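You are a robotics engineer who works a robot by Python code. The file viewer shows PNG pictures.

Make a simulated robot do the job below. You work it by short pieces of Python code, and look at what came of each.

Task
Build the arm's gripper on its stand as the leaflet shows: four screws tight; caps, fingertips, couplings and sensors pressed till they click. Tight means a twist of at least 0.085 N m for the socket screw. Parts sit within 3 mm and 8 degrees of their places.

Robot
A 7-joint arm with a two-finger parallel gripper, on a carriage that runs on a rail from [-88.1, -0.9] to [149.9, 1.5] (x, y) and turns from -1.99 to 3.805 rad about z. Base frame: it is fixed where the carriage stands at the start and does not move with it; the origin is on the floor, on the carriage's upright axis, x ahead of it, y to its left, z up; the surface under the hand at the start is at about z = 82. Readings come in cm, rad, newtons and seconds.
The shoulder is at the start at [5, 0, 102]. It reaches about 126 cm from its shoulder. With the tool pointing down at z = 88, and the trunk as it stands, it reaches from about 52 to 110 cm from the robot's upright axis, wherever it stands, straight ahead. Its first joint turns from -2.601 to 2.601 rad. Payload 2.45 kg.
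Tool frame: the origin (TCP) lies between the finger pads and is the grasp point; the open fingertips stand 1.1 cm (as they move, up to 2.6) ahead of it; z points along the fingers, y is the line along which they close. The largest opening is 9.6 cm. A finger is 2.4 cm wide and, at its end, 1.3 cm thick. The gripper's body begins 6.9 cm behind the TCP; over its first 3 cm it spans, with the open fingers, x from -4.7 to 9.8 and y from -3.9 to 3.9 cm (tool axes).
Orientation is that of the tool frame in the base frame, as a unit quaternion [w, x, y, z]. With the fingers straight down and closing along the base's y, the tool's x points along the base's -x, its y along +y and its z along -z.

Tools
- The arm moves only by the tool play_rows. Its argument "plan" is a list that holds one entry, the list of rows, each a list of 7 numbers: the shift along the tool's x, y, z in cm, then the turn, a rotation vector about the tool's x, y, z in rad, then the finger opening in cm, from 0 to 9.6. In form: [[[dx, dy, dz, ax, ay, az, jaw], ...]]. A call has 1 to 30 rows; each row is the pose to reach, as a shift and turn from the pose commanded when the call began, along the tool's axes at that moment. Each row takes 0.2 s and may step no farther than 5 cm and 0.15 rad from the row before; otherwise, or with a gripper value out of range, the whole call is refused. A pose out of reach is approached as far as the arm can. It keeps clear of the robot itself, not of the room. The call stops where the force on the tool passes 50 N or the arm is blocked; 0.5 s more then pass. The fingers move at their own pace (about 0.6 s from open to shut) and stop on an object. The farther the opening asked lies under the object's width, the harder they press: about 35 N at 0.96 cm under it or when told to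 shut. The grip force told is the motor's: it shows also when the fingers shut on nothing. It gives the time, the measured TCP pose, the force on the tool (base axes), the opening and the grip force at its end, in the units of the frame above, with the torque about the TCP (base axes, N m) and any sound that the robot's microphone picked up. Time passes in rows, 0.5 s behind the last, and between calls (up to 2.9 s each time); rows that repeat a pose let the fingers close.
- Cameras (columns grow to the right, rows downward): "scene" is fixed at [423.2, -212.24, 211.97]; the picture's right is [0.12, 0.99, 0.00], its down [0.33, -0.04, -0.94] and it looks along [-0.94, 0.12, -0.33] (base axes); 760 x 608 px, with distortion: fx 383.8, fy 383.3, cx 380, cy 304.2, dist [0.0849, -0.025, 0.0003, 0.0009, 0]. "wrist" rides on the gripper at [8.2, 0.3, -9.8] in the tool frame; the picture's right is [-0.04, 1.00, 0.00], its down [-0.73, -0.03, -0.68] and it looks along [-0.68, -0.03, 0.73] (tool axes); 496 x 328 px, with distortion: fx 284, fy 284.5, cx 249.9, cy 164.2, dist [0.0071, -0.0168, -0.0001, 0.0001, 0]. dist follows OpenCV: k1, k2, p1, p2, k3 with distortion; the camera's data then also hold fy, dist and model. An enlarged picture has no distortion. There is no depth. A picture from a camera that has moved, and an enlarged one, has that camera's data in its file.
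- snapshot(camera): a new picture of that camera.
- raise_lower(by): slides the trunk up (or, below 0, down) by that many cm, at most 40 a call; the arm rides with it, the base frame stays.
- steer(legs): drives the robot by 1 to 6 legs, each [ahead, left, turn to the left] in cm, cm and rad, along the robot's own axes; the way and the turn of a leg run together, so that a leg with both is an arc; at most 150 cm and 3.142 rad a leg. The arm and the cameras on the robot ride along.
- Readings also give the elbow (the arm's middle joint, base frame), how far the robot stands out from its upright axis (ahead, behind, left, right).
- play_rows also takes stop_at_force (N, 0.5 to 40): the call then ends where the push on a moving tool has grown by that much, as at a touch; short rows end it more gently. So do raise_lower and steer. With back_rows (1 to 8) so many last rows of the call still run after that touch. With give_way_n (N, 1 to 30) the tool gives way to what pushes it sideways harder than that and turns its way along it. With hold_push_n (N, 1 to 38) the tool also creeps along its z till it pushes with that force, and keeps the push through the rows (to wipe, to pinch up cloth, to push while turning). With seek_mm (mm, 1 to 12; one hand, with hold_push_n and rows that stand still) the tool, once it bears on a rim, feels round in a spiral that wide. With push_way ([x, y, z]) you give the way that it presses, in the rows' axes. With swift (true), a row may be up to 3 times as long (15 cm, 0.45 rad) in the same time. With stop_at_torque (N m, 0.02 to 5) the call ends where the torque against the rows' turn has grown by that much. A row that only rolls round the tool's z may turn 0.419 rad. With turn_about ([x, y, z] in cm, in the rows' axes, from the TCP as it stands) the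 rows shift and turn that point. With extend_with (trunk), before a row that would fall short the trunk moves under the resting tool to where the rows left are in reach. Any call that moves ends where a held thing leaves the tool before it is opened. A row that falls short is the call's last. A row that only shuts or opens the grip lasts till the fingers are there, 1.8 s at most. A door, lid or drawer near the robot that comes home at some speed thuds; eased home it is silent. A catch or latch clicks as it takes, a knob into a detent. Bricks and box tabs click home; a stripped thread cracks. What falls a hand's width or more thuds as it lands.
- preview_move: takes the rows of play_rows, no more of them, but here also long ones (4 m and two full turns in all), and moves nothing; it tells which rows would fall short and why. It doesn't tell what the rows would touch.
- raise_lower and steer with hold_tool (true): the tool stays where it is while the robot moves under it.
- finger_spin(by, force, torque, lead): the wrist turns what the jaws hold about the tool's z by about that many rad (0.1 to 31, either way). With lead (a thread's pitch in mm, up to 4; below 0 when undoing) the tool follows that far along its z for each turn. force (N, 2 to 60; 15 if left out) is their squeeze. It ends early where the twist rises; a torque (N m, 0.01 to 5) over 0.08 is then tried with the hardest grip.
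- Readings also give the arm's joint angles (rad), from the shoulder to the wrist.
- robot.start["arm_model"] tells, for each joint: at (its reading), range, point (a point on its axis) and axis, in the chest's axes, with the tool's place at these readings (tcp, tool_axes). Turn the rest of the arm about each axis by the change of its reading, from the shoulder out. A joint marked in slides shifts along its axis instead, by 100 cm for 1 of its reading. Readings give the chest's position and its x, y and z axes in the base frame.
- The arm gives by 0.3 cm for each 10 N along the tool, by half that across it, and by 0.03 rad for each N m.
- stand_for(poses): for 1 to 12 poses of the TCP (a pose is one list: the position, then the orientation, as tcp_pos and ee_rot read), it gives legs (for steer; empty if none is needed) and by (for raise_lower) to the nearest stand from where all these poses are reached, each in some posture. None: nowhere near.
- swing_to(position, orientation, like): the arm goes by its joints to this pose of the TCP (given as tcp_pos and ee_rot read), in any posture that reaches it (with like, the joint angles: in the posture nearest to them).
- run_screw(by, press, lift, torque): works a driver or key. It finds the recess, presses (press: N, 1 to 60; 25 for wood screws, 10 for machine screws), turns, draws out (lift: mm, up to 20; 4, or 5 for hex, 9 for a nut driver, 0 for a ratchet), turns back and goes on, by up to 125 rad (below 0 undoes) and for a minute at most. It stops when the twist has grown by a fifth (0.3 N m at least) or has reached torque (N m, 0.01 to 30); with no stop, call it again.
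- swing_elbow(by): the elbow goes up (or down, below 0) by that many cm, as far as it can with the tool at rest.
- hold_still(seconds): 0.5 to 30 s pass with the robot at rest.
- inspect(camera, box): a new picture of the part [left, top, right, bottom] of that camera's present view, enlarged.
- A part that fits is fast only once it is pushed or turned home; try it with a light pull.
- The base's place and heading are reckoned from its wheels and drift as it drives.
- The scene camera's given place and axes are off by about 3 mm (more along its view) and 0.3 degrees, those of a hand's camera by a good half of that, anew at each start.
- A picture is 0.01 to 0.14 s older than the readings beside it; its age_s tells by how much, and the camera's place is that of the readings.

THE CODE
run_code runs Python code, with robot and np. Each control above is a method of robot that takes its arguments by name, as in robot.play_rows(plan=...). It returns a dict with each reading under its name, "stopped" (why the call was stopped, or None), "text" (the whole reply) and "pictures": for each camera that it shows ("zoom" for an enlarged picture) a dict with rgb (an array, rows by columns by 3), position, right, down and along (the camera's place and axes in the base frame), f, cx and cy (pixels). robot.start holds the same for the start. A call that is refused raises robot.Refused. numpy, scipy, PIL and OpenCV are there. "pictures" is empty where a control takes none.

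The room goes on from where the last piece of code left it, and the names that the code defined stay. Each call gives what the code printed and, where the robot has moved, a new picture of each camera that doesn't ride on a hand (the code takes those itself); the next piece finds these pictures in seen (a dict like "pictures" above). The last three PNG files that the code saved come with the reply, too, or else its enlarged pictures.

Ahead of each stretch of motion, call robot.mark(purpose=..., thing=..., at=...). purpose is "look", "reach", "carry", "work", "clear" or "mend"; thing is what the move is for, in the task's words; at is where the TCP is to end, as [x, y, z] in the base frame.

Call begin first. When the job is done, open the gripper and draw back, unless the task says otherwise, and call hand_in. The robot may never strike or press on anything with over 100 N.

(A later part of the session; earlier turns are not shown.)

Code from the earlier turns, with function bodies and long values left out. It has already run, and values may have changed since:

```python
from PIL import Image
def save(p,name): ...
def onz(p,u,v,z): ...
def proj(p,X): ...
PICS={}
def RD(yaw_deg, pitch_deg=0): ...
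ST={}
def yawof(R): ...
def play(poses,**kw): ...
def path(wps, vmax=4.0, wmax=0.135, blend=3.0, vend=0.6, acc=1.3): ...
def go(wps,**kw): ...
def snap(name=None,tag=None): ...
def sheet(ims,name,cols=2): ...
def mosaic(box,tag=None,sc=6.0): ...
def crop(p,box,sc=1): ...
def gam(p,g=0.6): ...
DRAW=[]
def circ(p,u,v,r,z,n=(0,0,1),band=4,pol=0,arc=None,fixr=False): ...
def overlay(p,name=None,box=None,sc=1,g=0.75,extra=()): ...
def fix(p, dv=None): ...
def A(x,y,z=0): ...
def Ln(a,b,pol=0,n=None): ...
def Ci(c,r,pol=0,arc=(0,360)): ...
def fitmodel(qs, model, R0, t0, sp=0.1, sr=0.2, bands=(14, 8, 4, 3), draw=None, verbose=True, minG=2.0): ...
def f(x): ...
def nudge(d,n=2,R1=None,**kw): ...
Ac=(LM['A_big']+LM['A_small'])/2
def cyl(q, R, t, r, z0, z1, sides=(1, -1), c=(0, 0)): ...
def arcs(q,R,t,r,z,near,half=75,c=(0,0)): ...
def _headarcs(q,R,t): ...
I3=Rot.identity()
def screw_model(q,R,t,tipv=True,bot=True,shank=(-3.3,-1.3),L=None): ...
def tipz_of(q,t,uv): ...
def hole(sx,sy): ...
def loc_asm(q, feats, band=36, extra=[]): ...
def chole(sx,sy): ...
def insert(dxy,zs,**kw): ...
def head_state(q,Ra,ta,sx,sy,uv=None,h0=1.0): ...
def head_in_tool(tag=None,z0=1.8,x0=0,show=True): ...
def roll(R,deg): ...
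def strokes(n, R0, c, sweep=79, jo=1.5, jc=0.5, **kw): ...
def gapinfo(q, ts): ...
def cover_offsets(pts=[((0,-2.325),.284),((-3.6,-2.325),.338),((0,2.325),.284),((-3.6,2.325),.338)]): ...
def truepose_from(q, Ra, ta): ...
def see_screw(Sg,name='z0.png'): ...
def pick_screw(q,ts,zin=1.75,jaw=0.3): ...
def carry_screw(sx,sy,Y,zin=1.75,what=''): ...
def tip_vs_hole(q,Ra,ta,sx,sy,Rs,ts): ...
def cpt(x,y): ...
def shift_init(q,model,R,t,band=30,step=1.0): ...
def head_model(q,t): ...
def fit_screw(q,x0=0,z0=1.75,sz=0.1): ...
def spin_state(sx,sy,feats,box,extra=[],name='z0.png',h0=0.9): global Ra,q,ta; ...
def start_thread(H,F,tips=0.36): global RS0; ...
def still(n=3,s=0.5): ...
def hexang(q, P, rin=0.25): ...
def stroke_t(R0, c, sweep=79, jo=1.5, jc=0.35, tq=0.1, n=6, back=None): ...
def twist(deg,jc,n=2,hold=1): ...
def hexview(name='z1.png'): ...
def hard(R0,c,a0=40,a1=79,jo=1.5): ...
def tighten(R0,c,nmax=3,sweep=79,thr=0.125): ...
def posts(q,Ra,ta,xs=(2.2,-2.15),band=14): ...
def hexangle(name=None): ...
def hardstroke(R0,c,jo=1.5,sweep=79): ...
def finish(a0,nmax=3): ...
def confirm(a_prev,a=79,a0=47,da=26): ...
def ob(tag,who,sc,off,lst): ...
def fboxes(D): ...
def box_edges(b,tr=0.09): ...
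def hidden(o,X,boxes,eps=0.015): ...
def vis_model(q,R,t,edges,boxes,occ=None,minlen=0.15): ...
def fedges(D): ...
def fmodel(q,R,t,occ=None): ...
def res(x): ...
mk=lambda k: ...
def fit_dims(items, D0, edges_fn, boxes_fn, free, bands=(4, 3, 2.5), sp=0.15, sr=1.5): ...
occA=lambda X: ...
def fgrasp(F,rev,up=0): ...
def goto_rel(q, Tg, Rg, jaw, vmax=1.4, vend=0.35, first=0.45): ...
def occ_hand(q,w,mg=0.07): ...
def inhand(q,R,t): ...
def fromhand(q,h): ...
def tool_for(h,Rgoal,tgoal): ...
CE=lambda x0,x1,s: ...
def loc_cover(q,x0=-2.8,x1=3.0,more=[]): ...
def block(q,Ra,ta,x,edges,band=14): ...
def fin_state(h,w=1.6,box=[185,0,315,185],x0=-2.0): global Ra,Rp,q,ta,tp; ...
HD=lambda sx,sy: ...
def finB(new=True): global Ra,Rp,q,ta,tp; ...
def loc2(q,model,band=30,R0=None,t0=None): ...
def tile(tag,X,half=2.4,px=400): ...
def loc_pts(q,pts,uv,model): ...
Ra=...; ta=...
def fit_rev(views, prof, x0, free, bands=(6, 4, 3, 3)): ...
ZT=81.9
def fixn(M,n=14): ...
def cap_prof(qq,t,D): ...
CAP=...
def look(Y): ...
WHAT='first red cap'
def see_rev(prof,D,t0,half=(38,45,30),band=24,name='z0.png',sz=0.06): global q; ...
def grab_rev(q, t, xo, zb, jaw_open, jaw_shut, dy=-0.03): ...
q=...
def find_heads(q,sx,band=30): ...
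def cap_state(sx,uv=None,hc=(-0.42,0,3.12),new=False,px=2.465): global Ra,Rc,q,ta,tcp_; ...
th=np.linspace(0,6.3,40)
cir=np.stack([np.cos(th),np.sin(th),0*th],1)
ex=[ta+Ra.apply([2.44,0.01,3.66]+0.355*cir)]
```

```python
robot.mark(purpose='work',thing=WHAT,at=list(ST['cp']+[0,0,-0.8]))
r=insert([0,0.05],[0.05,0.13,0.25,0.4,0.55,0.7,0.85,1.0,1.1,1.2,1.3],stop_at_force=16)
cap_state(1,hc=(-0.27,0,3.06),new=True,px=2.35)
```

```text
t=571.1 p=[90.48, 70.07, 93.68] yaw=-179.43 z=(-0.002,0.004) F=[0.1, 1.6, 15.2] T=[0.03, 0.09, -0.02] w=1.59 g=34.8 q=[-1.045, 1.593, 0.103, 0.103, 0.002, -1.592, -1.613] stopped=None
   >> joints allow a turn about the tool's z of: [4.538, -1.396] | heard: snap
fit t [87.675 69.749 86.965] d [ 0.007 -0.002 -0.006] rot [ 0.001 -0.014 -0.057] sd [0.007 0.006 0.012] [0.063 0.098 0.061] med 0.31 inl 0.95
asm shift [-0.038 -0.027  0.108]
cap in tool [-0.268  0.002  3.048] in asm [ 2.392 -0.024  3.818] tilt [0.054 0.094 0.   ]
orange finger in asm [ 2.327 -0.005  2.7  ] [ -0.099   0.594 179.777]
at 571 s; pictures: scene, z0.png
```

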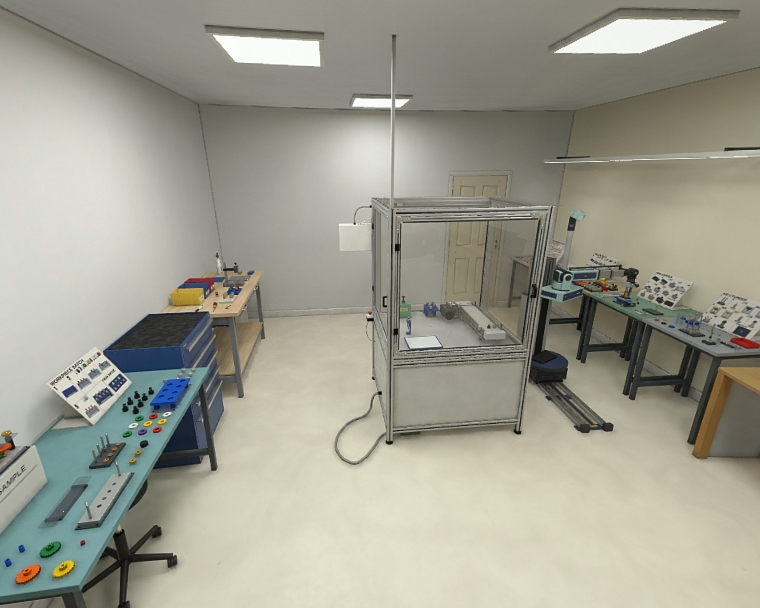

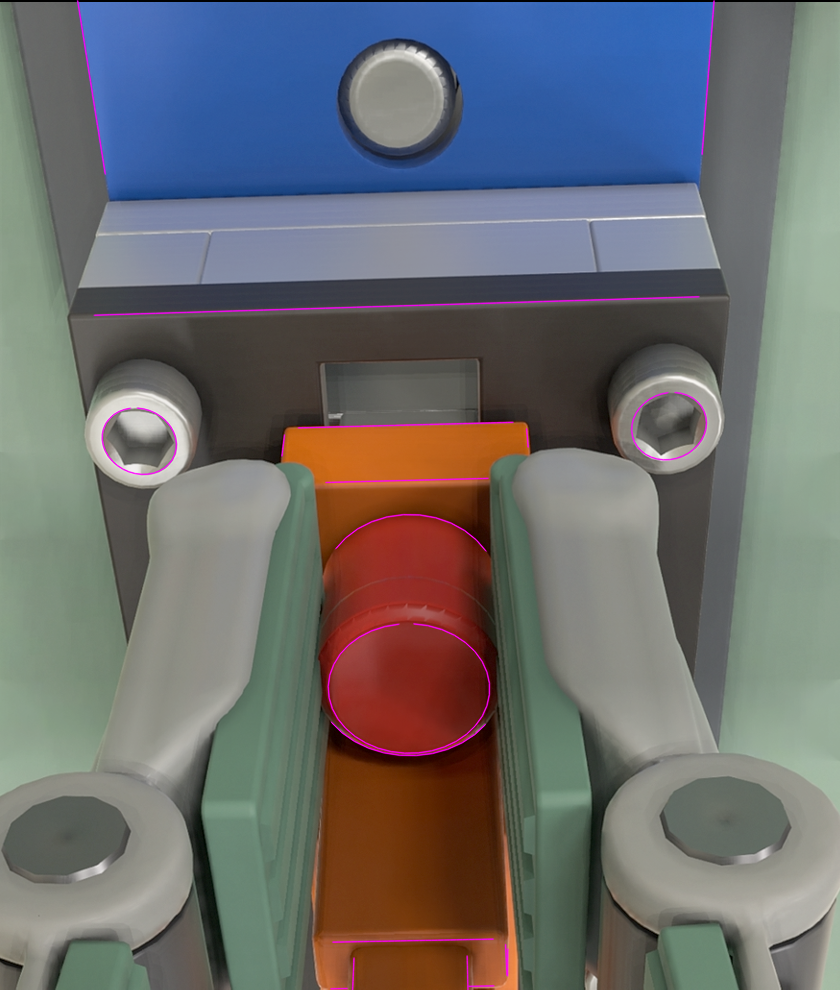

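```python
c=ST['cp'].copy(); R0=ST['cR']
r=play([(c+[0,0,0.3],R0,0.3),(c+[0.08,0,0.47],R0,0.3),(c+[0.2,0,0.47],R0,0.3)])
cap_state(1,hc=(-0.27,0,3.06),new=True,px=2.45)
```

```text
t=571.8 p=[90.48, 70.08, 93.69] yaw=-179.31 z=(-0.002,0.002) F=[-0.1, 0.0, 4.1] T=[0.06, 0.06, 0.0] w=1.59 g=34.5 q=[-1.045, 1.595, 0.103, 0.103, 0.002, -1.593, -1.613] stopped=None
   >> joints allow a turn about the tool's z of: [4.538, -1.396]
fit t [87.671 69.753 86.96 ] d [ 0.003  0.001 -0.011] rot [-0.003 -0.012 -0.056] sd [0.007 0.006 0.012] [0.063 0.098 0.061] med 0.29 inl 0.95
asm shift [-0.042 -0.023  0.103]
cap in tool [-0.268  0.001  3.048] in asm [ 2.392 -0.02   3.821] tilt [0.003 0.083 0.   ]
orange finger in asm [ 2.326 -0.015  2.702] [  0.052   0.628 179.753]
at 572 s; pictures: scene, z0.png
```

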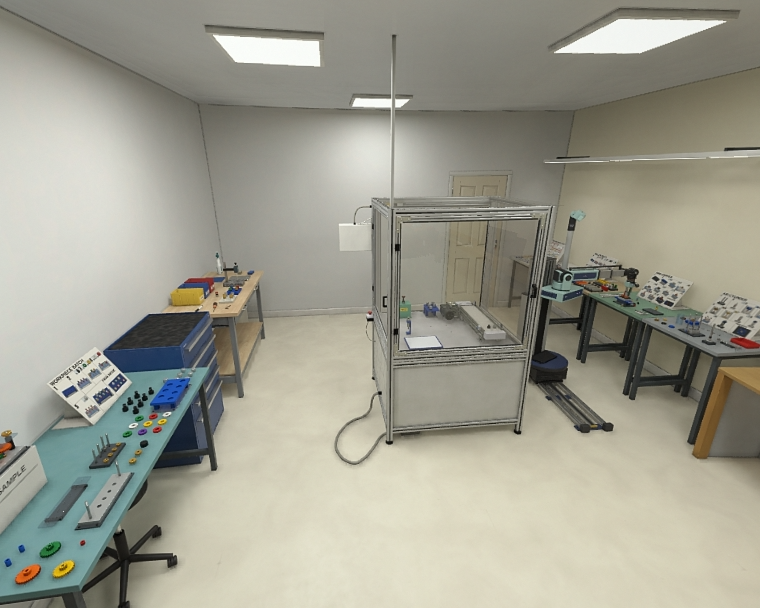

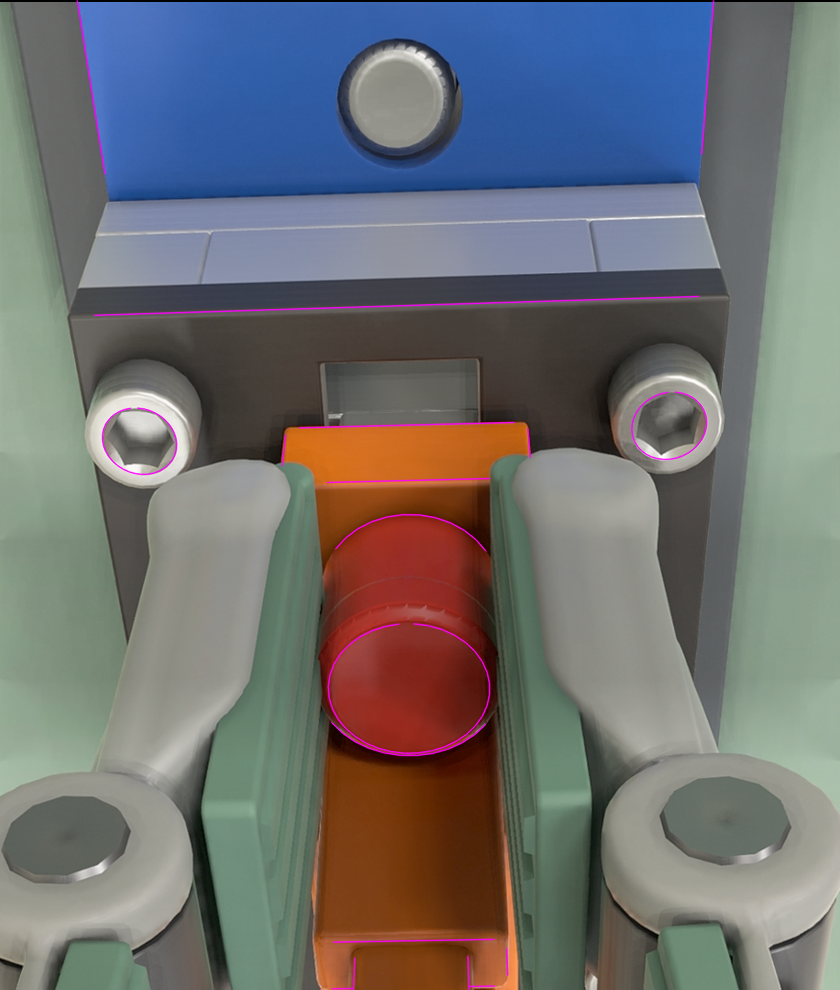

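```python
c=ST['cp'].copy()
r=play([(c+[0.04,0,0.12],R0,0.3),(c+[0.08,0,0.15],R0,0.3)])
cap_state(1,hc=(-0.27,0,3.06),new=True,px=2.45)
```

```text
t=572.5 p=[90.73, 69.81, 93.76] yaw=-179.31 z=(-0.004,-0.000) F=[-0.5, 1.7, -0.3] T=[0.06, 0.04, -0.01] w=1.59 g=35.0 q=[-1.042, 1.595, 0.103, 0.103, 0.002, -1.593, -1.616] stopped=None
   >> joints allow a turn about the tool's z of: [4.538, -1.396]
fit t [87.736 69.806 86.94 ] d [ 0.003  0.007 -0.012] rot [-0.01  -0.012 -0.114] sd [0.007 0.006 0.012] [0.063 0.097 0.062] med 0.26 inl 0.90
asm shift [0.023 0.03  0.083]
cap in tool [-0.267  0.001  3.046] in asm [ 2.585 -0.021  3.823] tilt [-0.003  0.12  -0.   ]
orange finger in asm [ 2.518 -0.015  2.699] [  0.059   0.691 179.741]
at 573 s; pictures: scene, z0.png
```

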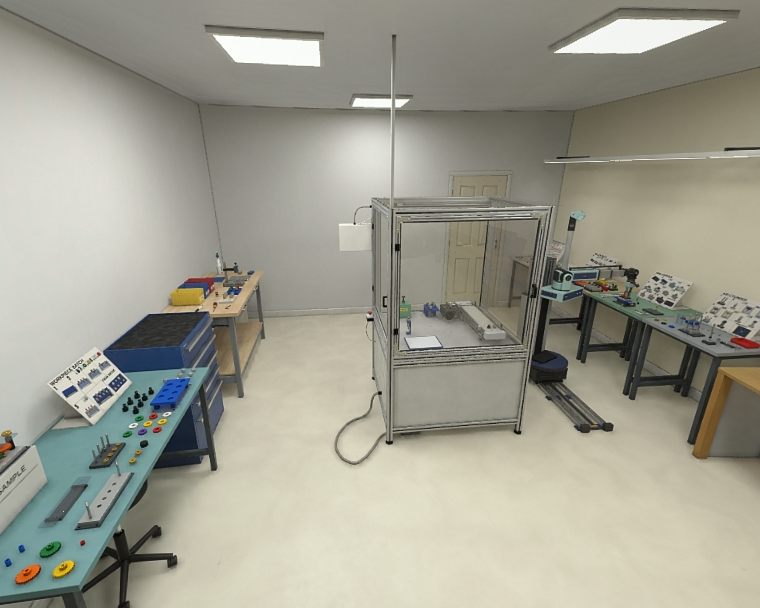

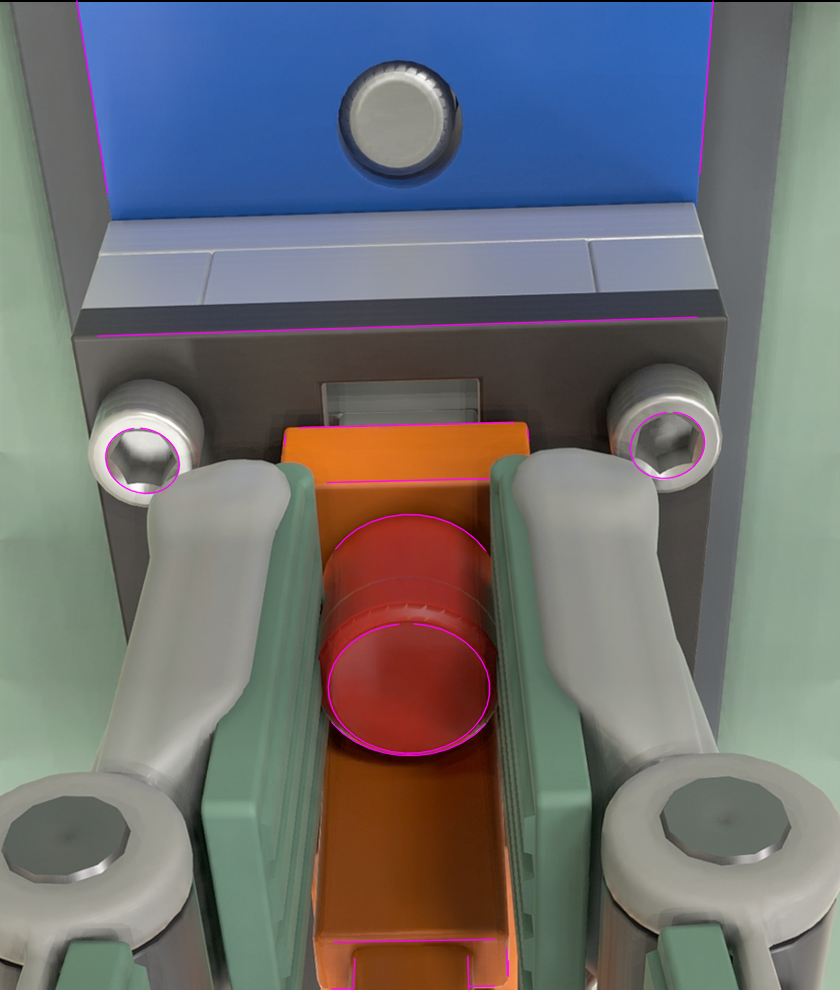

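```python
c=ST['cp'].copy(); R0=ST['cR']; robot.mark(purpose='clear',thing=WHAT,at=list(c+[0,0,2.4]))
play([(c,R0,2.4)])
WHAT='second red cap'; Ca=np.array([CAP['Ax'],CAP['Ay'],ZT]); Y=92; G=Ca-0.38*look(Y)+[0,0,0.88+2.57]
robot.mark(purpose='reach',thing=WHAT,at=list(G))
ps=path([(c+[0.3,0,2.4],R0,2.4),(c+[2.8,2.0,2.6],RD(165),2.4),(G+[0,0.2,9.5],RD(Y),2.4),(G+[0,0,4],RD(Y),2.4),(G+[0,0,2.1],RD(Y),2.4)],blend=1.2,wmax=0.145)
print(len(ps)); r=play(ps)
tc=see_rev(cap_prof,CAP,Ca,half=(39,26,26)); p=snap(); Image.fromarray(p['rgb']).resize((992,656),Image.LANCZOS).save('z1.png')
```

```text
t=573.3 p=[90.68, 69.82, 93.8] yaw=-179.31 z=(-0.004,-0.000) F=[-0.5, 0.3, -0.4] T=[0.02, -0.02, -0.01] w=2.4 g=0.1 q=[-1.042, 1.595, 0.103, 0.103, 0.002, -1.593, -1.616] stopped=None
   >> mean force: [-0.24, 0.41, 0.16] | joints allow a turn about the tool's z of: [4.538, -1.396]
16
t=577.0 p=[94.81, 75.1, 87.51] yaw=92.11 z=(-0.001,0.001) F=[0.4, 0.4, 0.2] T=[0.01, -0.03, 0.01] w=2.4 g=0.1 q=[-0.984, 1.504, 0.131, 0.131, 0.002, -1.503, -0.127] stopped=None
   >> joints allow a turn about the tool's z of: [3.142, -2.793]
fit t [94.944 75.421 81.885] d [ 0.    -0.022 -0.015] rot [-0.009  0.022  0.   ] sd [0.003 0.024 0.038] [0.099 0.096 0.01 ] med 0.87 inl 0.57
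in tool [-0.504  0.055  5.428]
at 577 s; pictures: scene, z0.png, z1.png
```

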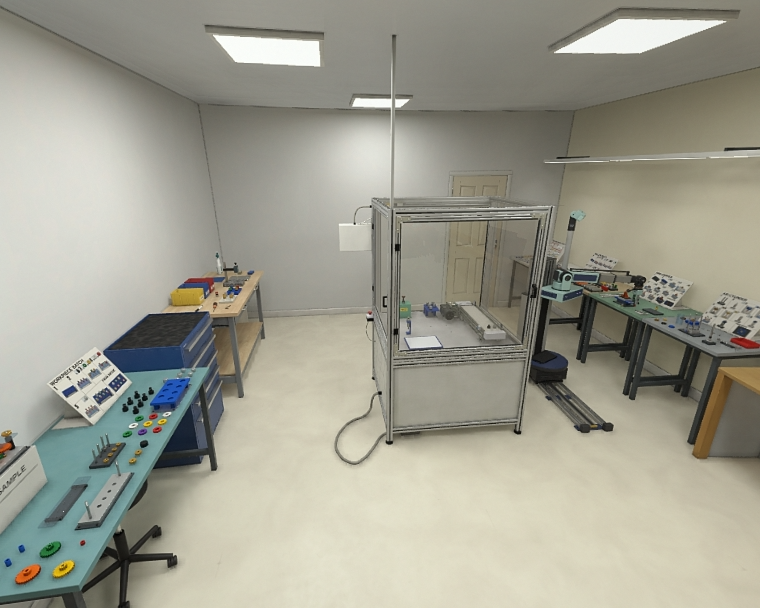

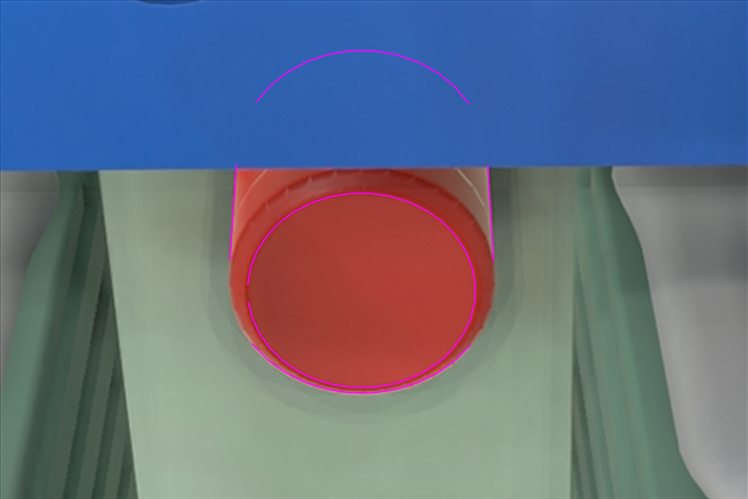

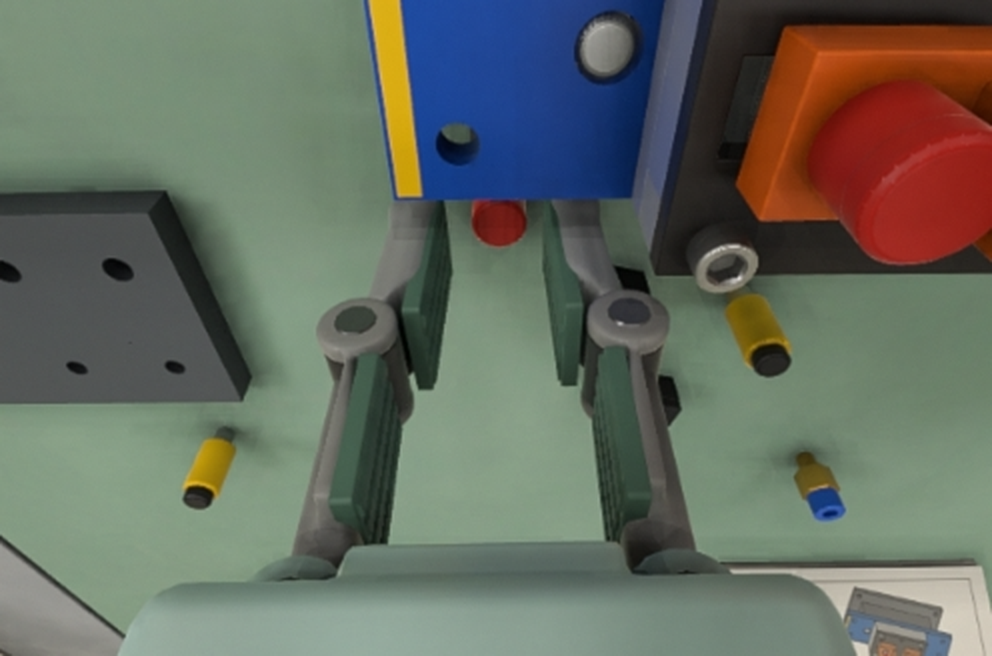

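```python
q=fix(mosaic([180,0,345,135])); DRAW.clear()
PL=[Ci([7.985,1.697,0],.424),Ci([5.291,0,0],.62),Ln([5,2.893,0],[9.2,2.893,0]),Ln([9.39,0,0],[9.39,2.7,0])]
Ra,ta=loc_asm(q,[((7.985,1.697,0),.424)],extra=PL[2:]+[Ci(*HD(1,1))] if False else PL[2:]); 
c_=circ(q,*proj(q,ta+Ra.apply([5.291,0,0]))[0],.6,ta[2],band=8); print('big hole',Ra.inv().apply(c_['C']-ta),c_['r'])
tpT,RT=truepose_from(q,Ra,ta); print('true tool',tpT,'cmd',ST['cp'],'read',ST['p'],'cam',q['tp'])
t0=Ca+(ta-Ac); M=cap_prof(q,t0,CAP)[:2]; Rc,tc=fitmodel(q,M,I3,shift_init(q,M,I3,t0,band=14),[0.1,0.1,0.01],0.05,bands=(3,3)); print('cap in tool',q['tR'].inv().apply(tc-q['tp']))
overlay(q,'z0.png'); m2=mosaic([365,10,496,140]); save(gam(m2,0.7),'z1.png'); PICS['m62']=mosaic([70,200,140,265]); PICS['m63']=mosaic([385,215,440,270])
```

```text
shifts [(-5.0, -25.0, 1.9)]
fit t [87.727 69.687 86.741] d [-0.013  0.051 -0.063] rot [ 0.04   0.055 -0.139] sd [0.004 0.013 0.023] [0.097 0.089 0.063] med 0.25 inl 0.88
asm shift [ 0.014 -0.089 -0.116]
big hole [ 5.291 -0.002  0.006] 0.5975506184710043
true tool [94.983 75.02  87.433] cmd [94.877 75.212 87.45 ] read [94.81 75.1  87.51] cam [95.012 74.91  87.312]
fit t [94.944 75.482 81.783] d [-0.015 -0.032 -0.   ] rot [-0.002  0.001 -0.   ] sd [0.005 0.009 0.01 ] [0.05 0.05 0.05] med 0.97 inl 0.54
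cap in tool [-0.566  0.053  5.53 ]
at 577 s; pictures: z0.png, z1.png
```

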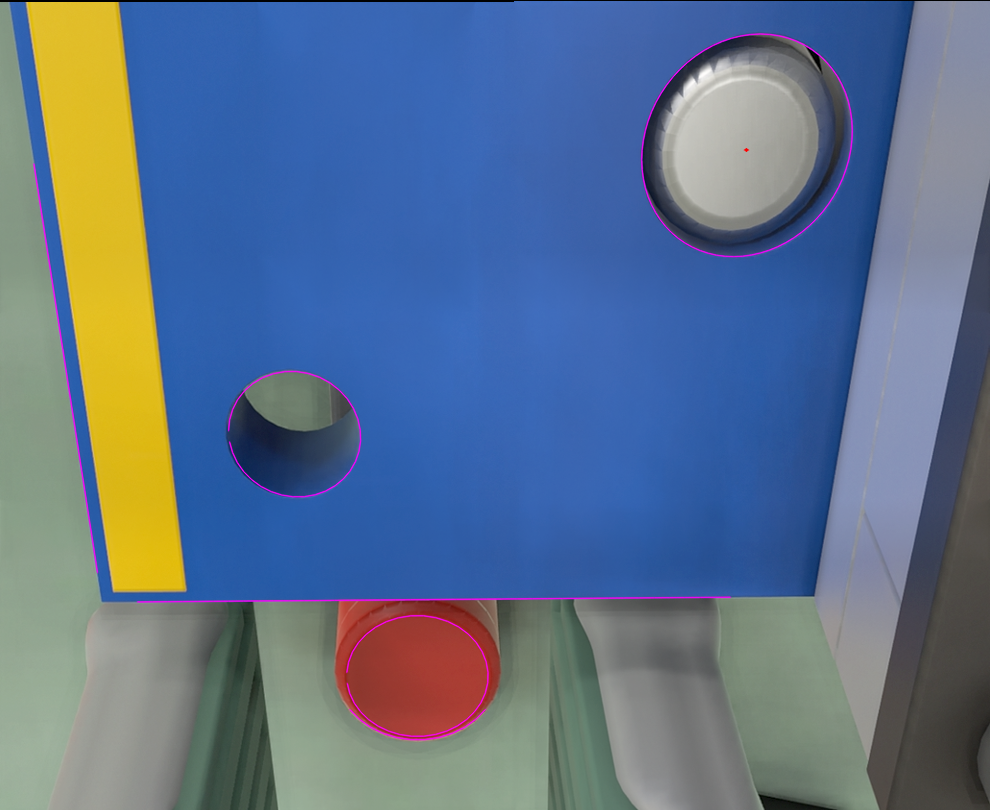

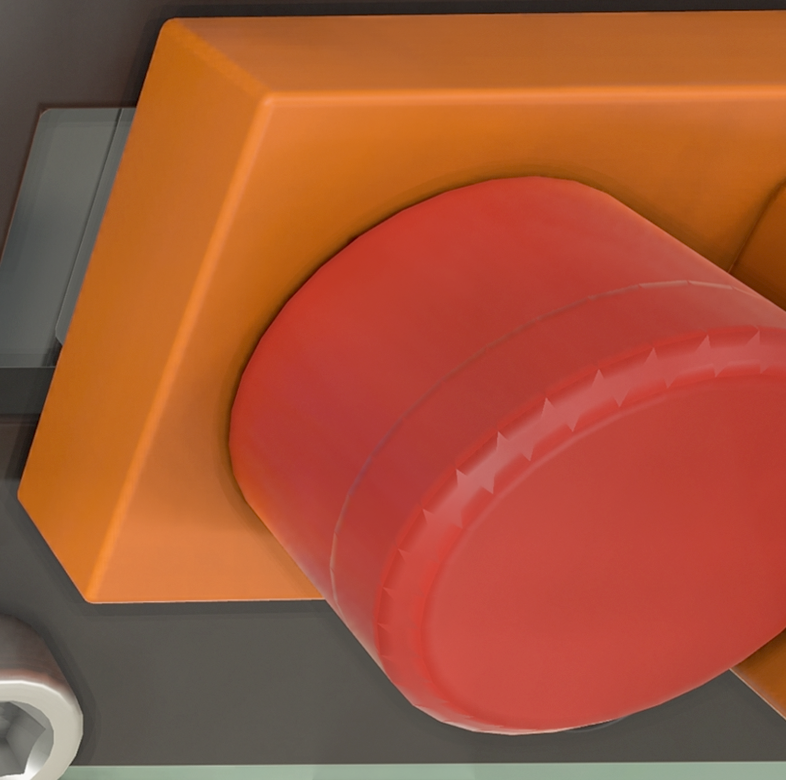

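```python
def grab_rev(q,t,xo,zb,jaw_open,jaw_shut,dy=-0.03,**kw):
    Rg=RD(yawof(q['tR'])); Tg=t-Rg.apply([xo,0,zb])+[0,dy,0]; c0=ST['cp'].copy(); T=c0+(Tg-q['tp']); R0=ST['cR']
    ps=path([(np.r_[T[:2],c0[2]+0.45*(T[2]-c0[2])],R0,jaw_open),(T,R0,jaw_open)],vmax=1.3,vend=0.3,blend=0.5)
    return play(ps+[(T,R0,jaw_open-0.05),(T,R0,jaw_shut)],**kw)
r=grab_rev(q,tc,-0.4,3.45,2.4,0.3)
if 1.3<r['gripper_width']<1.75 and abs(r['force'][2])<4:
    Rt=RD(0.5); T=A(-2.52,0.0,5.0)-Rt.apply([-0.38,0,3.43]); p0=ST['cp'].copy(); R0=ST['cR']; j=ST['jaw']
    robot.mark(purpose='carry',thing=WHAT,at=list(T+[0,0,-1.3]))
    r=go([(p0+[0,0.4,11.5],R0,j),(T+[-1.0,5.0,1.6],RD(12),j),(T+[-0.6,0.3,1.0],Rt,j),(T,Rt,j)],blend=1.8,wmax=0.145)
    cap_state(-1,hc=(-0.38,0,3.43),new=True,px=2.5)
```

```text
t=578.7 p=[94.84, 75.22, 85.5] yaw=92.11 z=(-0.000,0.003) F=[-0.4, -0.3, 3.2] T=[0.02, 0.0, 0.03] w=1.6 g=34.9 q=[-0.988, 1.478, 0.133, 0.133, 0.002, -1.475, -0.126] stopped=None
   >> mean force: [-0.81, -0.19, 1.67] | joints allow a turn about the tool's z of: [3.142, -2.793]
t=582.6 p=[84.85, 69.48, 95.19] yaw=0.34 z=(-0.002,-0.002) F=[0.8, 0.4, -0.3] T=[-0.01, 0.0, 0.01] w=1.6 g=34.9 q=[-1.131, 1.618, 0.103, 0.103, 0.002, -1.62, 1.618] stopped=None
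   >> joints allow a turn about the tool's z of: [1.396, -4.538]
fit t [87.654 69.736 86.947] d [-0.013 -0.005  0.001] rot [-0.056  0.005 -0.088] sd [0.007 0.006 0.014] [0.062 0.098 0.058] med 0.17 inl 0.99
asm shift [-0.059 -0.04   0.09 ]
cap in tool [-0.36   0.004  3.449] in asm [-2.487 -0.215  4.972] tilt [ 0.398 -0.119 -0.   ]
orange finger in asm [-2.437  0.091  2.702] [-0.127 -0.826  0.105]
at 583 s; pictures: scene, z0.png
```

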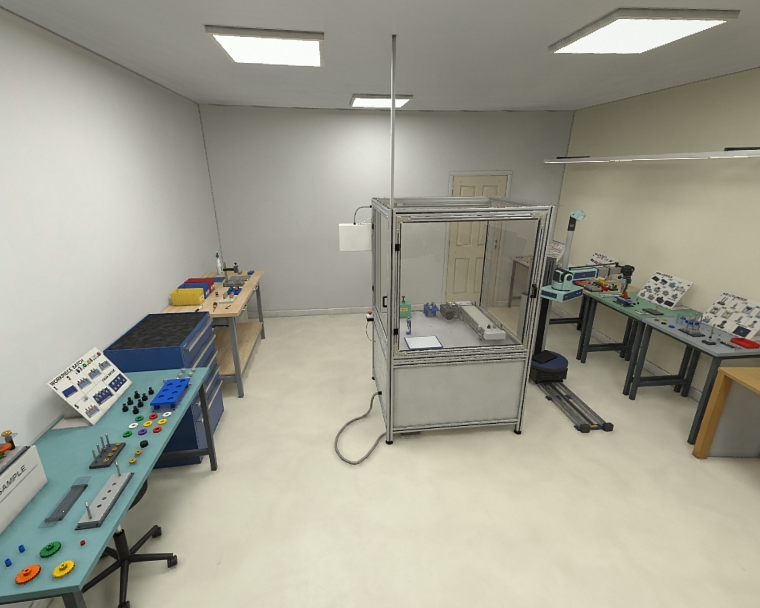

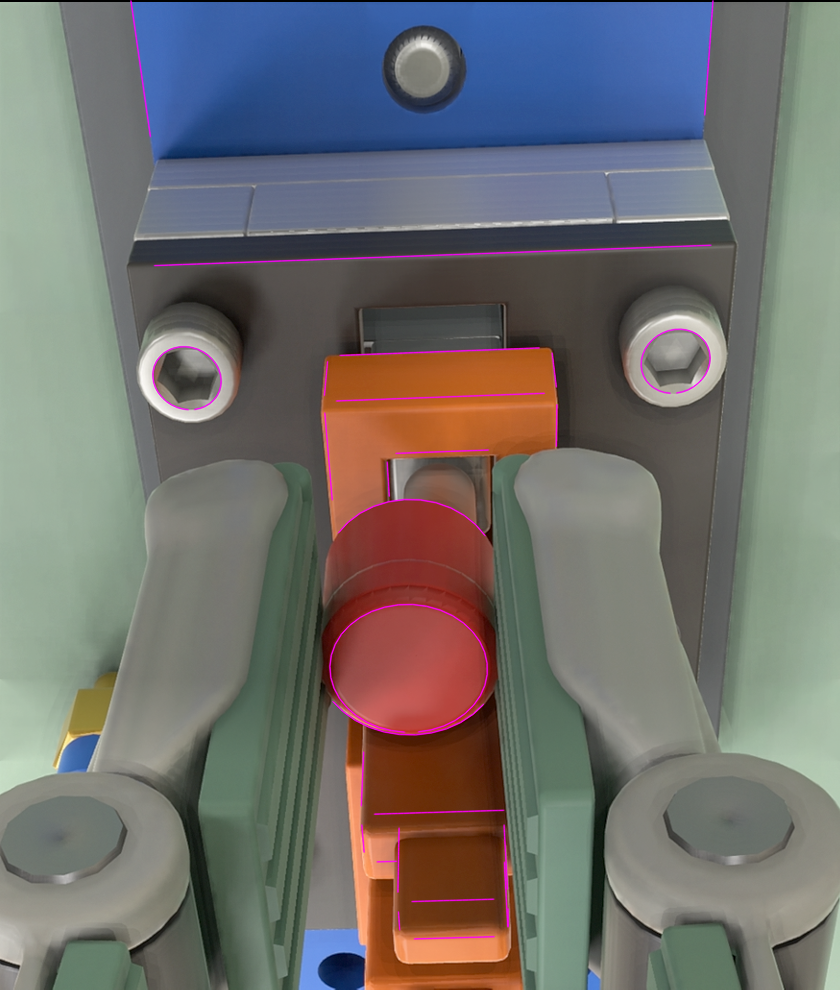

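```python
DRAW.clear()
W=ta+Ra.apply([-2.47,0.08,3.66]); M=arcs(q,I3,W,.355,0,True,half=80); R_,t_=fitmodel(q,M,I3,W,[0.1,0.1,0.003],0.01,bands=(6,4,3)); print(Ra.inv().apply(t_-ta))
sheet([Image.fromarray(gam(crop(q,[360,430,520,540],4.5),0.6)['rgb']),overlay(q,box=[360,430,520,540],sc=4.5,g=0.6)],'z0.png',cols=2)
print(Ra.inv().apply(onz(q,432,337,ta[2]+1.94)-ta))
```

```text
fit t [85.141 69.773 90.607] d [-0.043 -0.029 -0.   ] rot [ 0. -0. -0.] sd [0.006 0.007 0.003] [0.01 0.01 0.01] med 0.24 inl 0.94
[-2.513  0.051  3.66 ]
[-3.322  0.014  1.94 ]
at 583 s; pictures: z0.png
```

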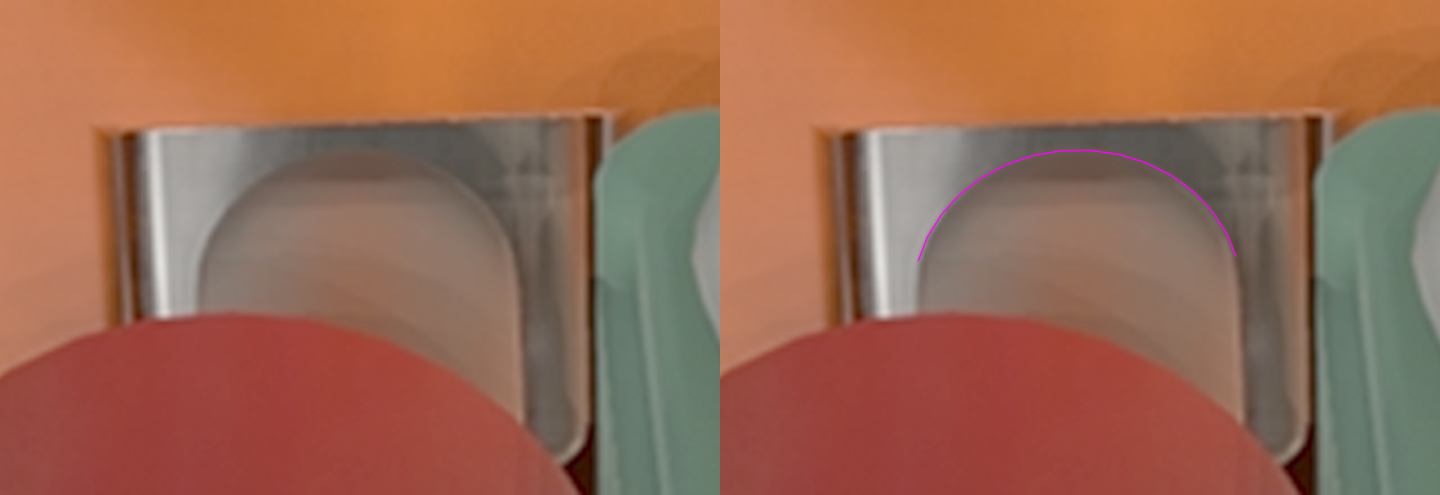

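```python
r=nudge([-0.02,0.25,-0.18],n=2); cap_state(-1,hc=(-0.36,0,3.45),new=True,px=2.45)
```

```text
t=583.4 p=[84.92, 69.99, 95.11] yaw=0.46 z=(-0.002,-0.002) F=[0.1, -0.2, 0.0] T=[-0.01, -0.02, 0.0] w=1.6 g=35.1 q=[-1.129, 1.616, 0.105, 0.105, 0.002, -1.618, 1.616] stopped=None
   >> joints allow a turn about the tool's z of: [1.396, -4.538]
fit t [87.596 69.887 86.807] d [ 0.    -0.004 -0.017] rot [-0.031  0.01  -0.108] sd [0.007 0.006 0.014] [0.062 0.098 0.057] med 0.18 inl 0.98
asm shift [-0.117  0.111 -0.05 ]
cap in tool [-0.365  0.004  3.456] in asm [-2.437 -0.005  4.85 ] tilt [ 0.422 -0.028  0.   ]
orange finger in asm [-2.441  0.085  2.704] [-0.428 -0.709 -0.043]
at 583 s; pictures: scene, z0.png
```

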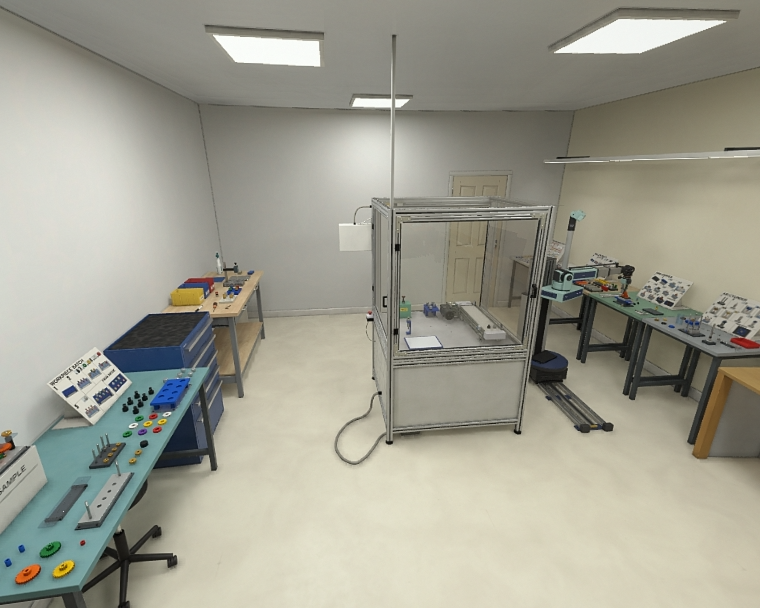

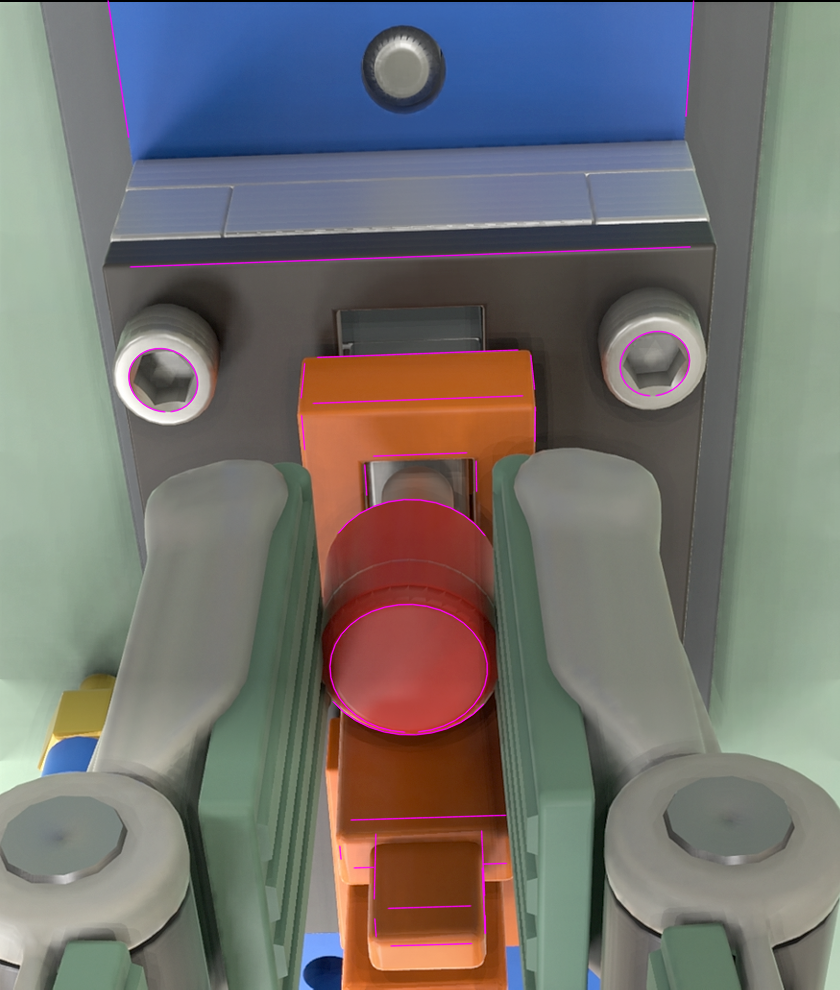

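```python
robot.mark(purpose='work',thing=WHAT,at=list(ST['cp']+[-0.1,0,-1.15]))
r=insert([-0.14,0.03],[0.03,0.1,0.2,0.32,0.45,0.6,0.76,0.92,1.08,1.22,1.35,1.47,1.58],stop_at_force=16)
cap_state(-1,hc=(-0.36,0,3.45),new=True,px=2.48)
```

```text
t=586.2 p=[84.69, 69.87, 94.08] yaw=0.57 z=(0.002,0.000) F=[0.6, 1.9, 13.3] T=[-0.07, -0.14, -0.01] w=1.6 g=34.7 q=[-1.133, 1.6, 0.105, 0.105, -0.002, -1.6, 1.62] stopped=None
   >> joints allow a turn about the tool's z of: [1.396, -4.538] | heard: snap
fit t [87.598 69.869 86.826] d [ 0.011 -0.005 -0.026] rot [-0.022 -0.    -0.083] sd [0.006 0.006 0.012] [0.06  0.097 0.057] med 0.13 inl 0.98
asm shift [-0.115  0.093 -0.031]
cap in tool [-0.367  0.006  3.458] in asm [-2.594  0.014  3.829] tilt [ 0.051 -0.312 -0.   ]
orange finger in asm [-2.535  0.043  2.72 ] [-0.072  0.252  0.591]
at 586 s; pictures: scene, z0.png
```

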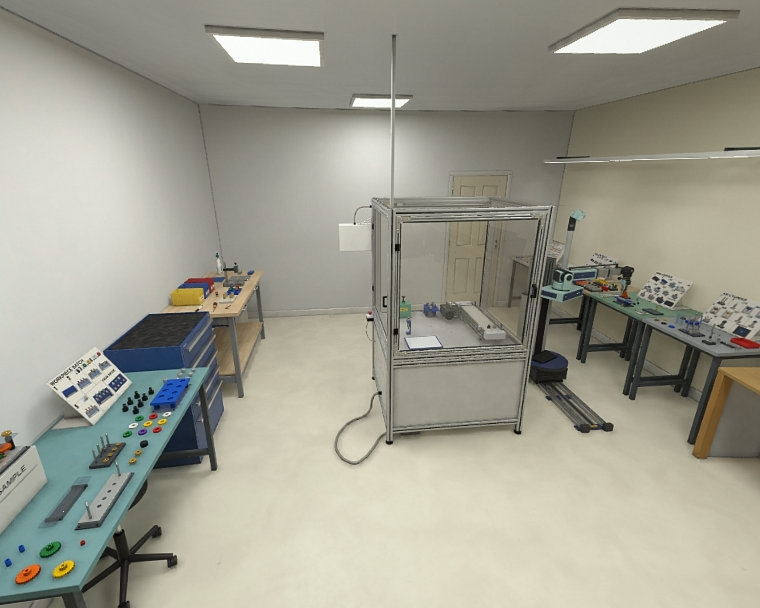

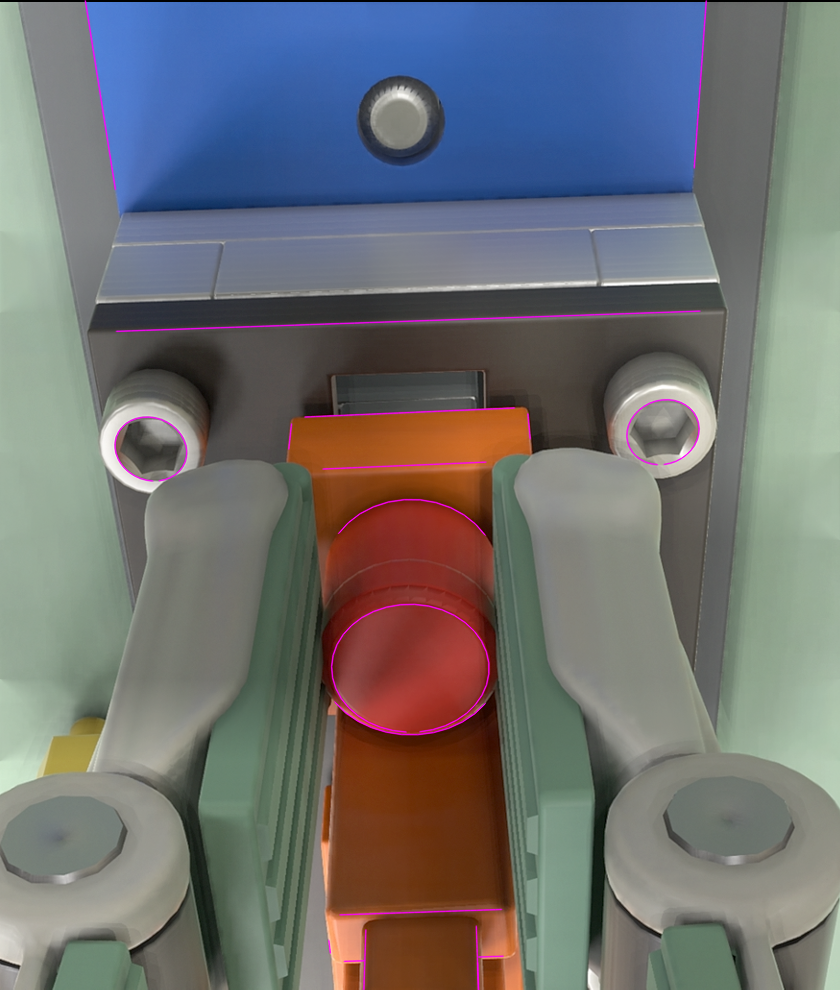

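```python
save(gam(PICS['m7b'],0.4),'z0.png'); save(gam(PICS['m8b'],0.4),'z1.png'); save(gam(crop(PICS['m4'],[540,760,960,1100],2.4),0.4),'z2.png')
```

```text
at 586 s; pictures: z0.png, z1.png, z2.png
```

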